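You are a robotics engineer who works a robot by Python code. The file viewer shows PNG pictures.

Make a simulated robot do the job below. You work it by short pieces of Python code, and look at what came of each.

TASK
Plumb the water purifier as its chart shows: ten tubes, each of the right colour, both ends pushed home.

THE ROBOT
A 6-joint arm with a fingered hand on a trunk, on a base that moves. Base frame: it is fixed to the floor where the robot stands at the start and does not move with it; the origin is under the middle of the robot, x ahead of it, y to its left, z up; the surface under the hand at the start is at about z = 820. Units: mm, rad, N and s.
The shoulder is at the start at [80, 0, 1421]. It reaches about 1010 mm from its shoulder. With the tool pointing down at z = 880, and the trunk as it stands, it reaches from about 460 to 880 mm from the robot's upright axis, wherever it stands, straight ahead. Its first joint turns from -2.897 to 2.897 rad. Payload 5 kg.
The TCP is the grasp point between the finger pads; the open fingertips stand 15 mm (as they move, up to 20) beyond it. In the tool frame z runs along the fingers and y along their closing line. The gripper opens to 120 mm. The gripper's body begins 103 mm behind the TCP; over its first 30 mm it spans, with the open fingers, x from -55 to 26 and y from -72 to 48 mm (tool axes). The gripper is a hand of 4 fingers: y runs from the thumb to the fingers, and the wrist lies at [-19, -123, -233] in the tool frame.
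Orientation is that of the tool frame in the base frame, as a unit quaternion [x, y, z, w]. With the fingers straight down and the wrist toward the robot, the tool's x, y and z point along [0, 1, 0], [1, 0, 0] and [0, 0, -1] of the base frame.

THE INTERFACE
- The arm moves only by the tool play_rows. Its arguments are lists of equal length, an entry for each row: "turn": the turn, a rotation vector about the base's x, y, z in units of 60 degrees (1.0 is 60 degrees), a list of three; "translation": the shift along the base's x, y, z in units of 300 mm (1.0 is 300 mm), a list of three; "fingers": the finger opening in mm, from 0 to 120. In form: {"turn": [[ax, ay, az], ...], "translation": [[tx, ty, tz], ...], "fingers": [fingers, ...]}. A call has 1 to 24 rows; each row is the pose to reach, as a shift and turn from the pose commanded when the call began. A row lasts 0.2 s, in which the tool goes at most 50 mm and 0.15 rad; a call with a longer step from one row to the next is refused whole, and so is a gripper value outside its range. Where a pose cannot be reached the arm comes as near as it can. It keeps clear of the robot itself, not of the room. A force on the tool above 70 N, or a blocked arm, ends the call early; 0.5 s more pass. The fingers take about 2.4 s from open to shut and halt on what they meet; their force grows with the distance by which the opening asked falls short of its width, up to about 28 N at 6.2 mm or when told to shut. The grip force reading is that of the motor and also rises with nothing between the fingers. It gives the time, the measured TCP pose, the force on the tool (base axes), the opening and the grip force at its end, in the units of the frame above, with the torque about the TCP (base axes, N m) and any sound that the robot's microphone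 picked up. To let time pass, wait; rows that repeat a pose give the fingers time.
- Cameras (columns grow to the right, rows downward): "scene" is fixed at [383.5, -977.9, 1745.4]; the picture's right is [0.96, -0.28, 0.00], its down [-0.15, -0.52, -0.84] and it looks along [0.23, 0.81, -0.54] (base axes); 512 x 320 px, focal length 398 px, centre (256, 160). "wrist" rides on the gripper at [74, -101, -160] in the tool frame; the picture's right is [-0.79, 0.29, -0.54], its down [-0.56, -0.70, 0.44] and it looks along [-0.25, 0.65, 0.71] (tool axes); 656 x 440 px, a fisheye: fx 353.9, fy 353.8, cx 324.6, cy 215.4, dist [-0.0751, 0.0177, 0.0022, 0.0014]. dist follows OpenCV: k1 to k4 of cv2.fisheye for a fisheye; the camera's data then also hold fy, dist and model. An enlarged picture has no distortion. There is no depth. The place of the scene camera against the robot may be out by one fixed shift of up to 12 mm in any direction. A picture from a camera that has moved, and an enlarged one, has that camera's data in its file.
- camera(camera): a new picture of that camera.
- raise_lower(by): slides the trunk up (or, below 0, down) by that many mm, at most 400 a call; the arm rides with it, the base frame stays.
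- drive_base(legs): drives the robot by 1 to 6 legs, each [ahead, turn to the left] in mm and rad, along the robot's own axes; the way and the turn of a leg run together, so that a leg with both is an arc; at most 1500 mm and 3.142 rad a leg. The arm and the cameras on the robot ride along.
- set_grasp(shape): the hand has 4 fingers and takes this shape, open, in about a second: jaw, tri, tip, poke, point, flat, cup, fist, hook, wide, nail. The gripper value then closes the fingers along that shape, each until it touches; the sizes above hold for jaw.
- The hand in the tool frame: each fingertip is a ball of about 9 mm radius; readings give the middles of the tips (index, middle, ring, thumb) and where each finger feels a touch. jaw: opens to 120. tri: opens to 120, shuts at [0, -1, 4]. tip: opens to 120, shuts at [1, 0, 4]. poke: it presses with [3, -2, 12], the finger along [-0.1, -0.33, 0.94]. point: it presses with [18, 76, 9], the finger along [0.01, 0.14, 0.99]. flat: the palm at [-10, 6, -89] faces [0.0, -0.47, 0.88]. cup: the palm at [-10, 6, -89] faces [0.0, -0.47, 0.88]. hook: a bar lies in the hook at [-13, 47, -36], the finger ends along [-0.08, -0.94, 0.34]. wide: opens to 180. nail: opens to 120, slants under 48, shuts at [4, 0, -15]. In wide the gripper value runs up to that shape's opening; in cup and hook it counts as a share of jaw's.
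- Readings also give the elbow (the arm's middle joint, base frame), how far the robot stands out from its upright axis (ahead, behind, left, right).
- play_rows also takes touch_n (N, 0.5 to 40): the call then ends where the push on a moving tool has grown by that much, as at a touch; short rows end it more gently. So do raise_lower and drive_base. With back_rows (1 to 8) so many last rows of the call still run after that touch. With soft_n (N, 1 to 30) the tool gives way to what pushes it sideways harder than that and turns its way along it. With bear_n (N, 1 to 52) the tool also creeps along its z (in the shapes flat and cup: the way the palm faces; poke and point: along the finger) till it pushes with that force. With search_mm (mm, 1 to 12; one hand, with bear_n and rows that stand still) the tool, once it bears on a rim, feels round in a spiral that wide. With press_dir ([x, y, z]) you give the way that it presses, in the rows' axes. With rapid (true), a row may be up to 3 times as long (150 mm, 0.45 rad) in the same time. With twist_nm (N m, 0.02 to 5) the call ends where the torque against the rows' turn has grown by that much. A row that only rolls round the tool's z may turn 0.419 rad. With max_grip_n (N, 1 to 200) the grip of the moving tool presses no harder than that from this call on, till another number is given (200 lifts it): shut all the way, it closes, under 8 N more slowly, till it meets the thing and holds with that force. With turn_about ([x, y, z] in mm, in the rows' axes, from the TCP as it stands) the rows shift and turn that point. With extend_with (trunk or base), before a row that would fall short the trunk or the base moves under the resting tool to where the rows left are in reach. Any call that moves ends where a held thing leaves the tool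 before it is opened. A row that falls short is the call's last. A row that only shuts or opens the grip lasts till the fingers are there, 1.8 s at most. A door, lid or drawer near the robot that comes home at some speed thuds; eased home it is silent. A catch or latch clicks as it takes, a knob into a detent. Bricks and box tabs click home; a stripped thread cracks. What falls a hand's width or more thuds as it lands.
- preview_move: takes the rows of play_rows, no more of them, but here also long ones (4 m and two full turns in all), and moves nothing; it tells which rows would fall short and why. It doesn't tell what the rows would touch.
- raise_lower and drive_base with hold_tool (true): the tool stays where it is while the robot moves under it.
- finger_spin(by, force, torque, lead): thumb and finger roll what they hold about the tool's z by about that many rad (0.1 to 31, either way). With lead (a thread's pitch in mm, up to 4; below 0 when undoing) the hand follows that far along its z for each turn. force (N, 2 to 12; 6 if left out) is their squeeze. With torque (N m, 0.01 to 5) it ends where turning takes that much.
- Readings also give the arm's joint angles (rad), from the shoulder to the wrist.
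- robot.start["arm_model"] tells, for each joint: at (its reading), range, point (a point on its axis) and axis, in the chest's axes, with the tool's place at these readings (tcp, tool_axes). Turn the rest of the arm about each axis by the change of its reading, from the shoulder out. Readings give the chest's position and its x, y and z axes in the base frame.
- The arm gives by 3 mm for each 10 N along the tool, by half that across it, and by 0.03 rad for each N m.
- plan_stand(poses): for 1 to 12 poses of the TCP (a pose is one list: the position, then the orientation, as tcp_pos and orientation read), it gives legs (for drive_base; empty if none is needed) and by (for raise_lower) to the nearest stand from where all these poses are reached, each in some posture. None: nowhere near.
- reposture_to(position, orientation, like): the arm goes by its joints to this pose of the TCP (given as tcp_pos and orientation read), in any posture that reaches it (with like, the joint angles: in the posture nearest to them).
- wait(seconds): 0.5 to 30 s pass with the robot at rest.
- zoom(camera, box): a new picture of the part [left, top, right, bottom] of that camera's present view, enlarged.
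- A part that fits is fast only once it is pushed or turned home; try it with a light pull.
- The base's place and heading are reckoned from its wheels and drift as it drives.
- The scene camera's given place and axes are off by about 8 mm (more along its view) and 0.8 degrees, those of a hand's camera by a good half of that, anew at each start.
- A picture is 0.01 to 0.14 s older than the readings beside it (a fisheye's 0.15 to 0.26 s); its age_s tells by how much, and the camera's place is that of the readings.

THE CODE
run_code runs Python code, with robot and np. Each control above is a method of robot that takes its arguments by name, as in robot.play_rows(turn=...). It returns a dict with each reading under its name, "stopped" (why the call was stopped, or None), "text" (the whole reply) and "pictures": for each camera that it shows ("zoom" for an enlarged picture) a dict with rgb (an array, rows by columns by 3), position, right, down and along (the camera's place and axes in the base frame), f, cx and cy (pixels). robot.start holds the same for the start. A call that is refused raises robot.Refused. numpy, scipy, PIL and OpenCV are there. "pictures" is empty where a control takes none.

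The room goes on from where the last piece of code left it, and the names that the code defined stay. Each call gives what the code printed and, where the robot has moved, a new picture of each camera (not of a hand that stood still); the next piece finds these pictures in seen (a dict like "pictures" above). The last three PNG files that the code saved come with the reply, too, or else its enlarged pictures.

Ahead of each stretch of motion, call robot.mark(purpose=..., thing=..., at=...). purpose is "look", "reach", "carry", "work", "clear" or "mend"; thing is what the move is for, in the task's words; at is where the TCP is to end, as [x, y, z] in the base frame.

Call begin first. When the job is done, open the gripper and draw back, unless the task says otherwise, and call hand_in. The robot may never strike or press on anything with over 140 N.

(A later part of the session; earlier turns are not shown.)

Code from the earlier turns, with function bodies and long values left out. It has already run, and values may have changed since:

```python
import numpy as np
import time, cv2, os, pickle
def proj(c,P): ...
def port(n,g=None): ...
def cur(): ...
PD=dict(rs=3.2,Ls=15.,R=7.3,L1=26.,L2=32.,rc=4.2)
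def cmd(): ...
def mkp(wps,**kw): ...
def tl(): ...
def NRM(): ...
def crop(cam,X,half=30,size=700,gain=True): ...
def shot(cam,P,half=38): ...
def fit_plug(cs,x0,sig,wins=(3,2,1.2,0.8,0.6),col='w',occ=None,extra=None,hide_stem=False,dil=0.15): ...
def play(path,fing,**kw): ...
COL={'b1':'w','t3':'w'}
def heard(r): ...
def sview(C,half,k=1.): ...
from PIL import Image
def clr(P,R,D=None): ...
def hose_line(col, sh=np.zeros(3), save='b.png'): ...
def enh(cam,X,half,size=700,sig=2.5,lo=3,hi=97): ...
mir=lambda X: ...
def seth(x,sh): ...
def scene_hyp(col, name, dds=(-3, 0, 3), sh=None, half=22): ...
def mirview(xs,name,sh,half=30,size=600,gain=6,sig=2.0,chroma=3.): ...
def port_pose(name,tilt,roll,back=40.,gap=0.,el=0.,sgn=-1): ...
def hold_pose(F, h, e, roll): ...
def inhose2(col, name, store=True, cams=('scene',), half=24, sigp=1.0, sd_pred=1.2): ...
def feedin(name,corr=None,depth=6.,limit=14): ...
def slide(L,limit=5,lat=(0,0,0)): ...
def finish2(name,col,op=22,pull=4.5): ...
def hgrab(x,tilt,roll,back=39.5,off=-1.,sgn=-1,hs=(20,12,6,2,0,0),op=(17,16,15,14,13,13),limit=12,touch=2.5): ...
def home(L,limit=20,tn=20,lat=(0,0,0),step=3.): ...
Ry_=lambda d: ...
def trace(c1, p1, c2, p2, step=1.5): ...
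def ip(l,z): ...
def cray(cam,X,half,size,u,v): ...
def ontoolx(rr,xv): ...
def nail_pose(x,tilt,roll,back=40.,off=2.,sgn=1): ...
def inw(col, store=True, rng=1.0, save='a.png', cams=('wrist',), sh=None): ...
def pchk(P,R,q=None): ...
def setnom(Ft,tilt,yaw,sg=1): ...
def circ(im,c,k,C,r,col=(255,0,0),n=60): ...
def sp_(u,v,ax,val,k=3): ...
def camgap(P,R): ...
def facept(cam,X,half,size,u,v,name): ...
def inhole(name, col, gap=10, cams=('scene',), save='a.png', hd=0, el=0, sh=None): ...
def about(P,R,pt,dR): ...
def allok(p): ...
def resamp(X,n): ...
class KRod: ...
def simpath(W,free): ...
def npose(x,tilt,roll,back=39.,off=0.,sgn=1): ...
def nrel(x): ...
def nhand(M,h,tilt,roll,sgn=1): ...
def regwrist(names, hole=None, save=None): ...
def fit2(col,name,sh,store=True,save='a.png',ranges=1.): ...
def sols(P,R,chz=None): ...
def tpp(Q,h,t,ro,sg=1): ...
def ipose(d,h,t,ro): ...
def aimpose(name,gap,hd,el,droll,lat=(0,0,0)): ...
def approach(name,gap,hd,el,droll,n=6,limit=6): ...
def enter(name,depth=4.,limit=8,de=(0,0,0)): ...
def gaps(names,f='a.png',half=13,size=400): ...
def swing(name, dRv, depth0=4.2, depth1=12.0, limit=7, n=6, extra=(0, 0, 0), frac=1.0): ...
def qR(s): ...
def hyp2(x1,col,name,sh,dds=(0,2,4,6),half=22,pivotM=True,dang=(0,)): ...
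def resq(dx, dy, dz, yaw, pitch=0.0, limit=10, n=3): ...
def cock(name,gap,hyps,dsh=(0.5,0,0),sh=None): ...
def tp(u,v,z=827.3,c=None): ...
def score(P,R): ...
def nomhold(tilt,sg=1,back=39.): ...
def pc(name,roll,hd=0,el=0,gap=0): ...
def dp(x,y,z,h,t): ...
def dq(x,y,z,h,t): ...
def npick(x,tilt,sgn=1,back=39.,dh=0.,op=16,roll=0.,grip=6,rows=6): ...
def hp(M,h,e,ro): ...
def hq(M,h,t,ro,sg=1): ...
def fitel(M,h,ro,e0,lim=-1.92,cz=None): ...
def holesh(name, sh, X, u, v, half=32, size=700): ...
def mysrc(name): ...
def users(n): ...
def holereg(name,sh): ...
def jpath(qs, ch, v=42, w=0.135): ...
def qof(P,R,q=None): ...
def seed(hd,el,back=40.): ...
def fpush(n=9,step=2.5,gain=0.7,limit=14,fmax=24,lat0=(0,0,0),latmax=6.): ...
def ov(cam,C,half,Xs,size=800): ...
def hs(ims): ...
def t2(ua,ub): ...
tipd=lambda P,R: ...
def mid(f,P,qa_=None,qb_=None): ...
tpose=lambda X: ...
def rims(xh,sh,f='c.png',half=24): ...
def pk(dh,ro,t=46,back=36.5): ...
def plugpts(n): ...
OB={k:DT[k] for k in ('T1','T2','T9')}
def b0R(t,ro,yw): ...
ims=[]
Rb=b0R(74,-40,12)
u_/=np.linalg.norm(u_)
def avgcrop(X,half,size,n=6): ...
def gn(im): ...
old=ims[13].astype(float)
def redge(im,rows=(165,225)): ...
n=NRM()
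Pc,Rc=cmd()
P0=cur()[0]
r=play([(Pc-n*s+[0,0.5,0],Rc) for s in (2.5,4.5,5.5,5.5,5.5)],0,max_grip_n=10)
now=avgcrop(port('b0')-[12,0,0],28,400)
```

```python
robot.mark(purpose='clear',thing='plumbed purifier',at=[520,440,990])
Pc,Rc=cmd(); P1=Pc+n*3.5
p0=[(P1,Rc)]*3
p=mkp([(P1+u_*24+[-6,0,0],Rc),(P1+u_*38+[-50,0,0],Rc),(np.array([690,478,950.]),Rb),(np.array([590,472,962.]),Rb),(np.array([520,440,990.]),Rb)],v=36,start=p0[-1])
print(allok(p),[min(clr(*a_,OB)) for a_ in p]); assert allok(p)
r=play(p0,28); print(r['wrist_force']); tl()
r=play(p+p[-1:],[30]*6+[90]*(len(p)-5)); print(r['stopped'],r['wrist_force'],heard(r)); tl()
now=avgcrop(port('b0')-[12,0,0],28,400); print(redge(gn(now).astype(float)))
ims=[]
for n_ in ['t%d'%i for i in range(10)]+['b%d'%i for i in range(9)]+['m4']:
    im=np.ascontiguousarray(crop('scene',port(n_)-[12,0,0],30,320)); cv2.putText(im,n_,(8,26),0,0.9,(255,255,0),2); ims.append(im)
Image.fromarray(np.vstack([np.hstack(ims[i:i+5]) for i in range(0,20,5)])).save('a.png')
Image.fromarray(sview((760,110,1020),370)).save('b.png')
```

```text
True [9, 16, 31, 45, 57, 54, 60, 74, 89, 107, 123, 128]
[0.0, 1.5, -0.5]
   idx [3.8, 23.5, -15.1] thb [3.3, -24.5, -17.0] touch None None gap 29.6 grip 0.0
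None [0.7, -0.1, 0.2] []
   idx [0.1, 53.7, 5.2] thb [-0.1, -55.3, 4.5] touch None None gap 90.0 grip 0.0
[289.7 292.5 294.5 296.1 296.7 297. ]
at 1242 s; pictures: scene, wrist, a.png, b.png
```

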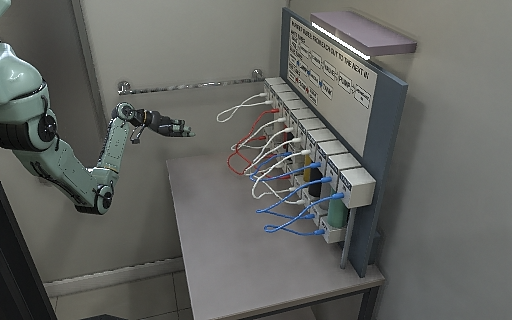

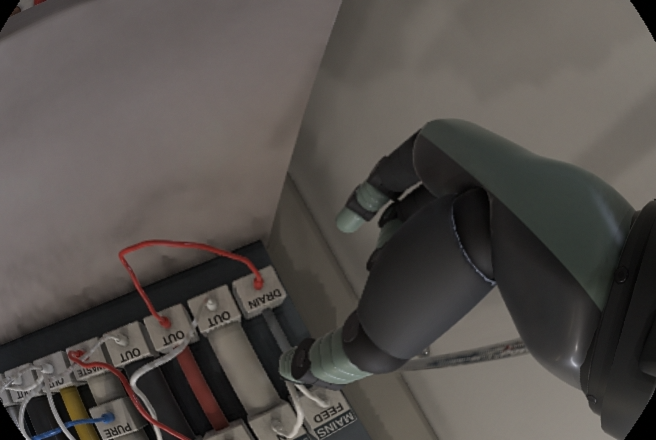

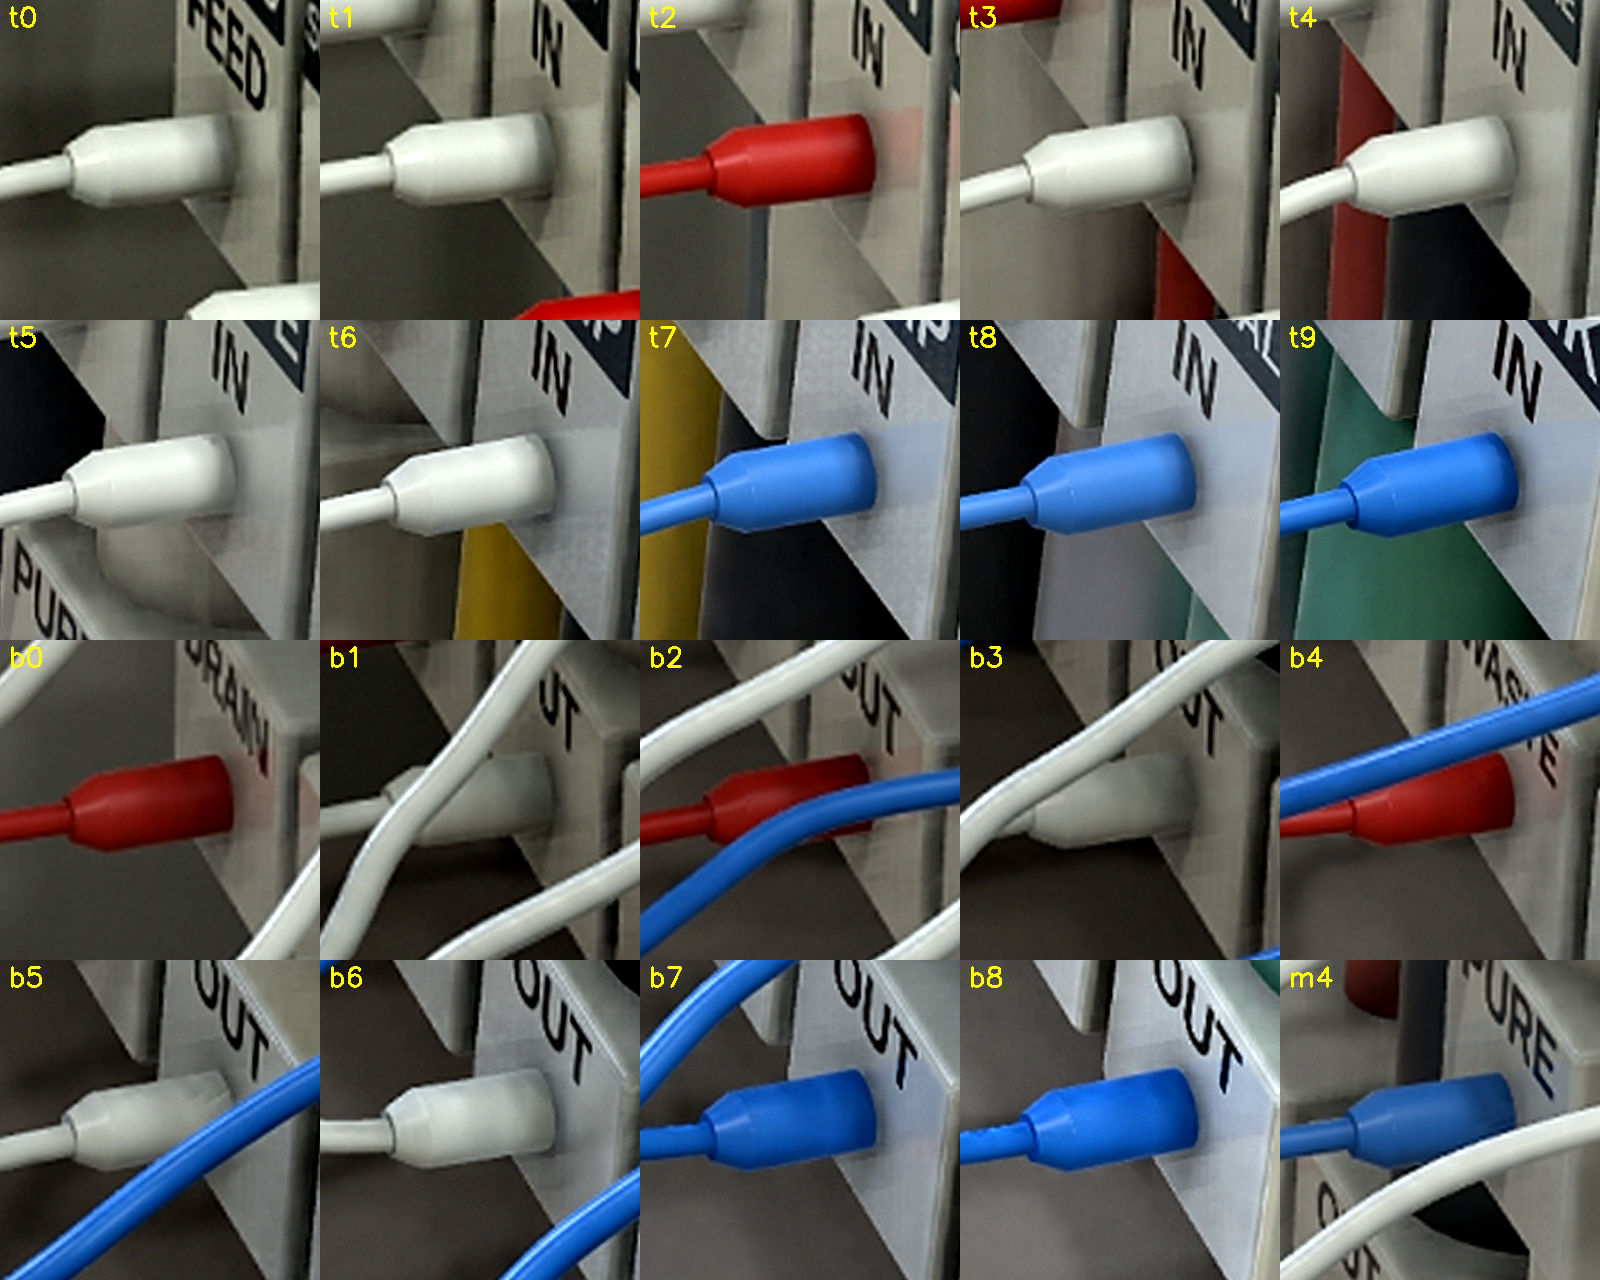

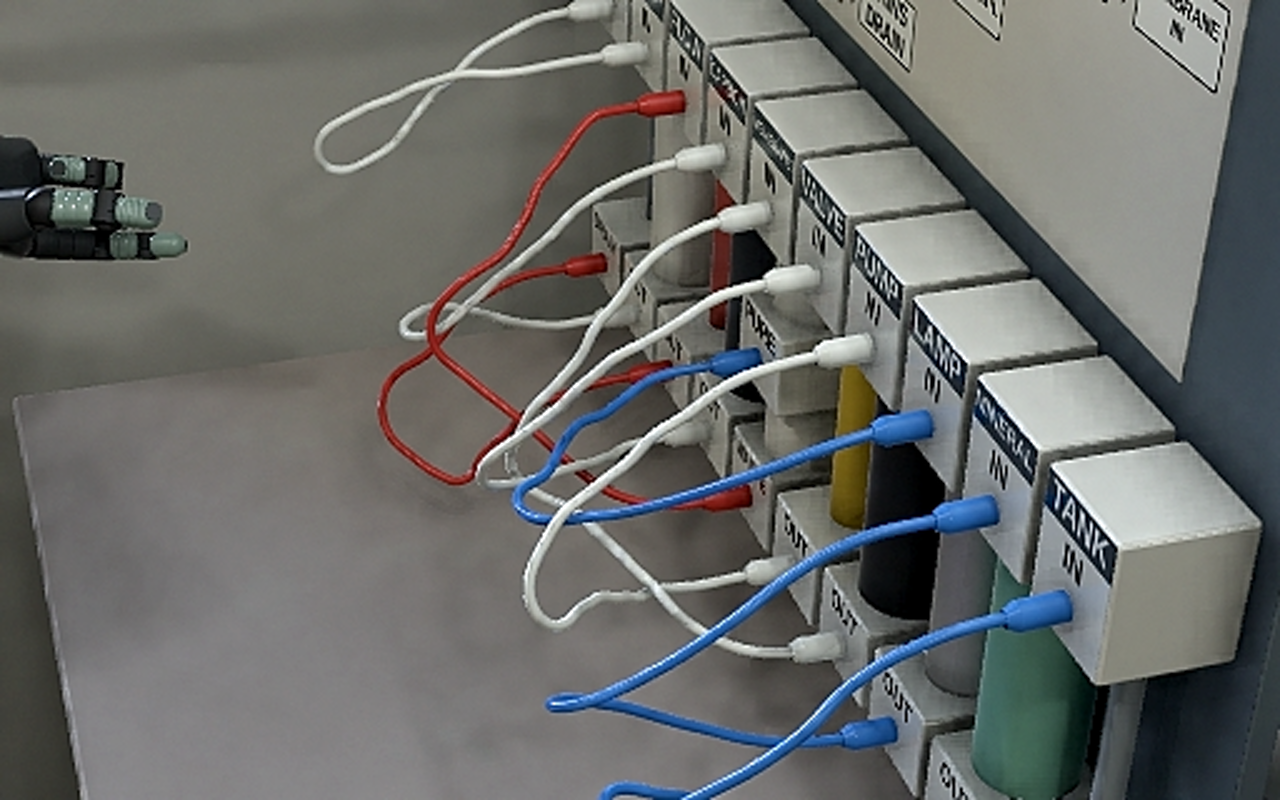

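```python
out={}
for n_ in ['t%d'%i for i in range(10)]+['b%d'%i for i in range(9)]+['m4']:
    try:
        x0=np.r_[port(n_)-[0.3,0,0],0.25,0]; c=shot('scene',x0[:3]-[14,0,0],30); pt=port(n_)
        x,q,sd=fit_plug([c],x0,(2,0.3,0.3,1.5,1.5),wins=(1.2,0.8,0.6,0.5),col=COL.get(n_,'w'),hide_stem=True); out[n_]=(COL.get(n_),round(float((pt-x[:3])@NRM()),1),q[0][0])
    except Exception as e: out[n_]=str(e)[:30]
print(out)
c=shot('scene',np.array([912,110,1330.]),420); Y,Zz=np.meshgrid(np.linspace(500,-290,1500),np.linspace(1470,1170,570)); U=proj(c,np.c_[np.full(Y.size,912.),Y.ravel(),Zz.ravel()]).reshape(570,1500,2).astype(np.float32)
Image.fromarray(cv2.remap(c['rgb'],U[...,0],U[...,1],cv2.INTER_CUBIC)).save('a.png')
Image.fromarray(np.hstack([gn(avgcrop(port(n_)-[6,0,0],18,500,4)) for n_ in ('t1','t3','t4')])).save('b.png')
```

```text
{'t0': ('w', 1.6, 0.78), 't1': ('w', 0.1, 0.82), 't2': ('r', 0.1, 0.95), 't3': ('w', 0.4, 0.9), 't4': ('w', 0.4, 0.87), 't5': ('w', 0.4, 0.74), 't6': ('w', 0.6, 0.95), 't7': ('b', 0.4, 0.95), 't8': ('b', 0.6, 0.95), 't9': ('b', 0.6, 0.95), 'b0': ('r', 0.2, 0.96), 'b1': ('w', 0.5, 0.66), 'b2': ('r', 0.1, 0.7), 'b3': ('w', 0.1, 0.82), 'b4': ('r', -0.3, 0.74), 'b5': ('w', 0.2, 0.9), 'b6': ('w', 0.3, 0.96), 'b7': ('b', 0.3, 0.95), 'b8': ('b', 0.2, 0.95), 'm4': ('b', 0.1, 0.79)}
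at 1242 s; pictures: a.png, b.png
```

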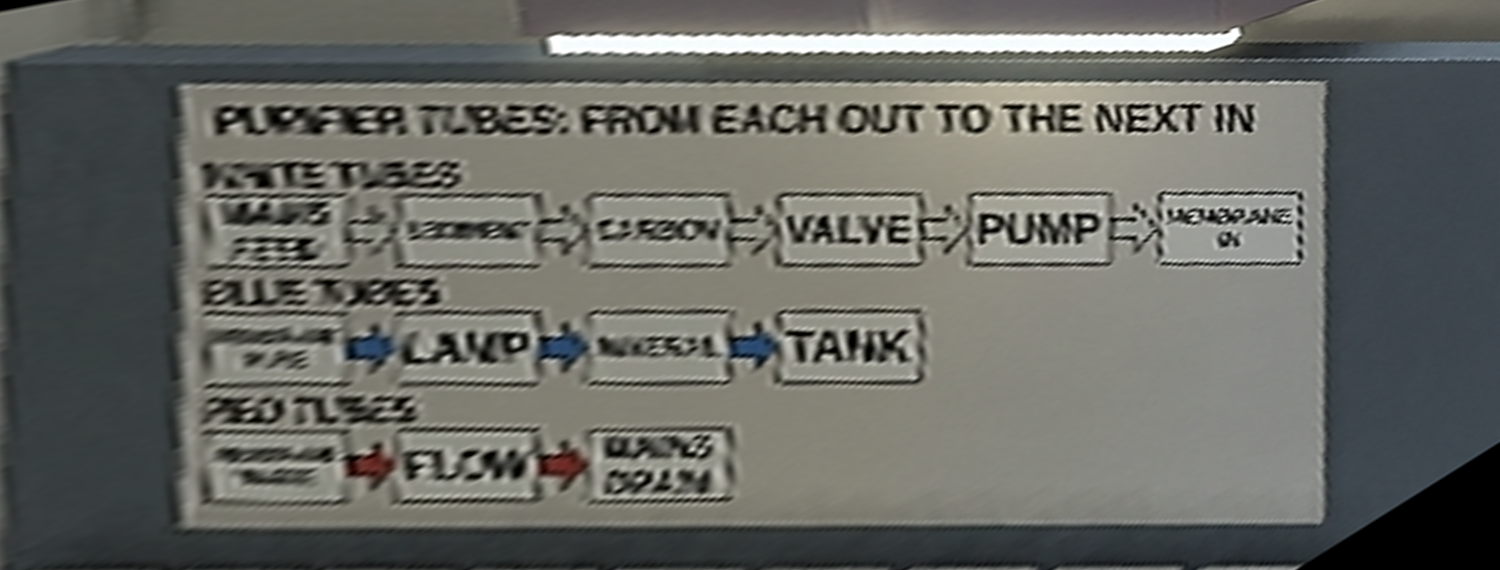

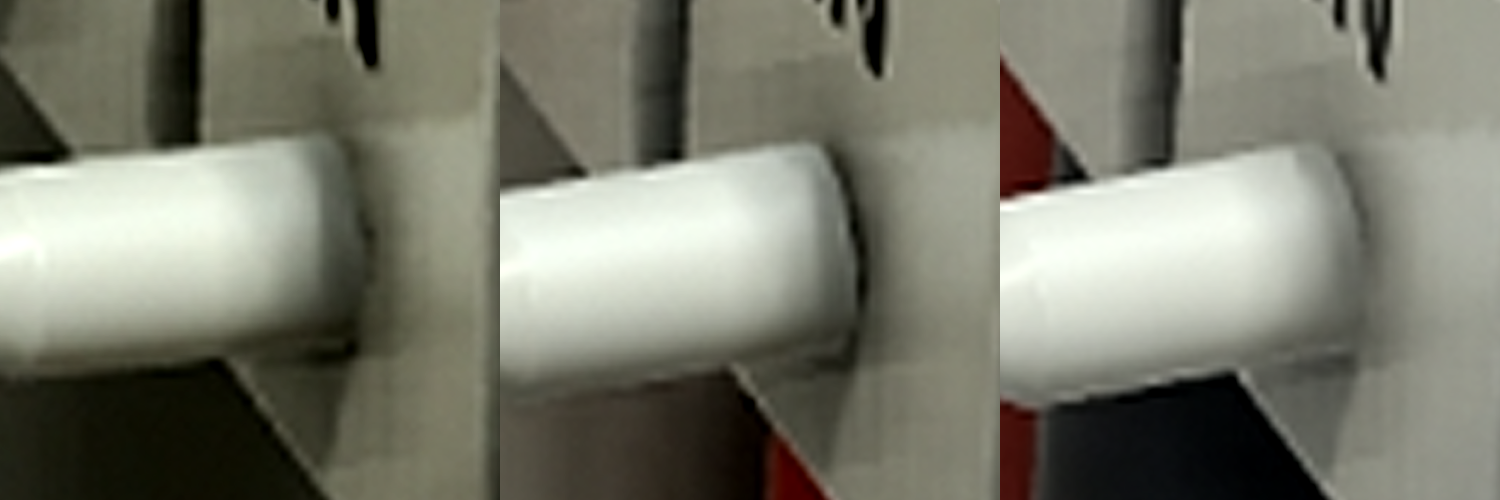

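```python
ims=[]
for n_ in ('t0','t1','t3'):
    Cc=port(n_)-[15,0,0]; im=gn(avgcrop(Cc,22,800,5)); c=shot('scene',Cc,22); m_=proj(c,Cc)[0]; k=c['f']/np.linalg.norm(Cc-c['position']); sc=800/(2*22*k); t=np.linspace(0,2*np.pi,36); im=np.ascontiguousarray(im)
    for s_,rad in ((0.3,PD['R']),(0.3+PD['L1'],PD['R']),(0.3+PD['L2'],PD['rc'])):
        X=port(n_)-s_*NRM()+rad*(np.cos(t)[:,None]*[0,1,0]+np.sin(t)[:,None]*[0,0,1])
        for u_1,v_1 in (proj(c,X)-m_)*sc+400: cv2.circle(im,(int(u_1),int(v_1)),1,(255,0,255),-1)
    ims.append(im[200:600])
Image.fromarray(np.vstack(ims)).save('a.png')
```

```text
at 1242 s; pictures: a.png
```

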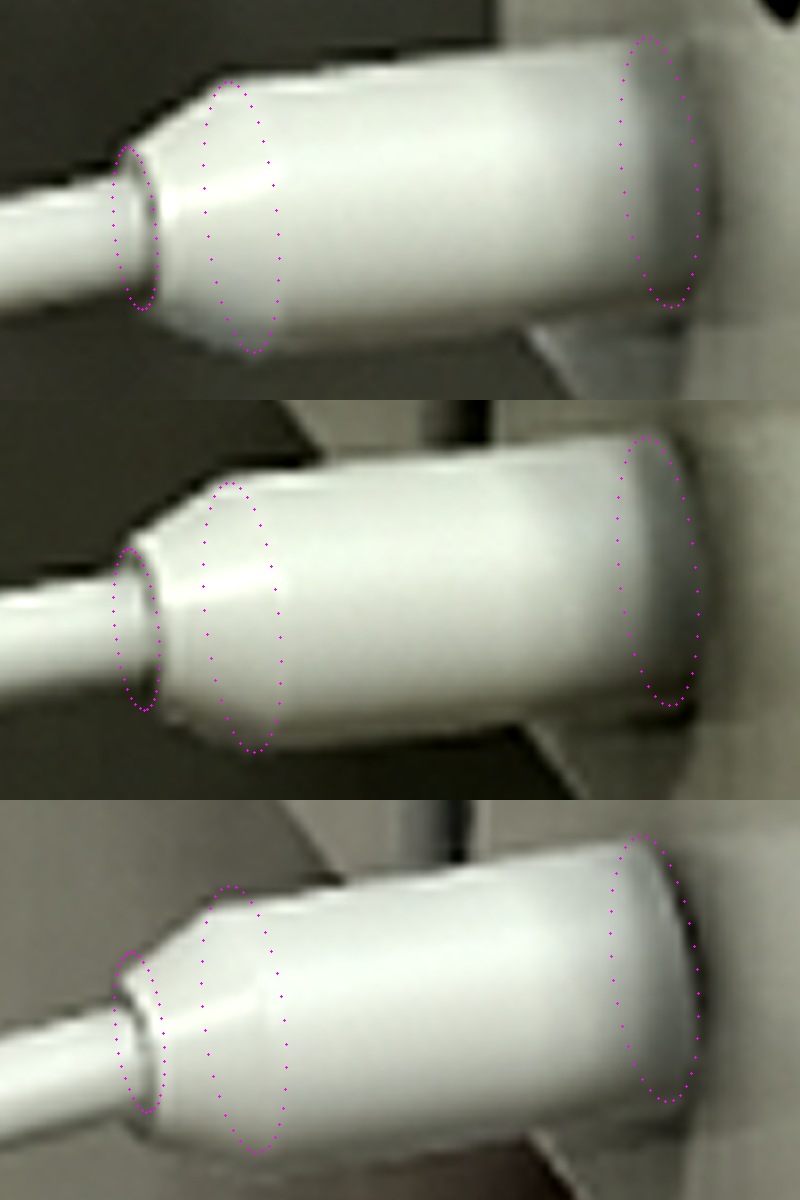

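Request:
hand_in()

```text
Handed in.
```

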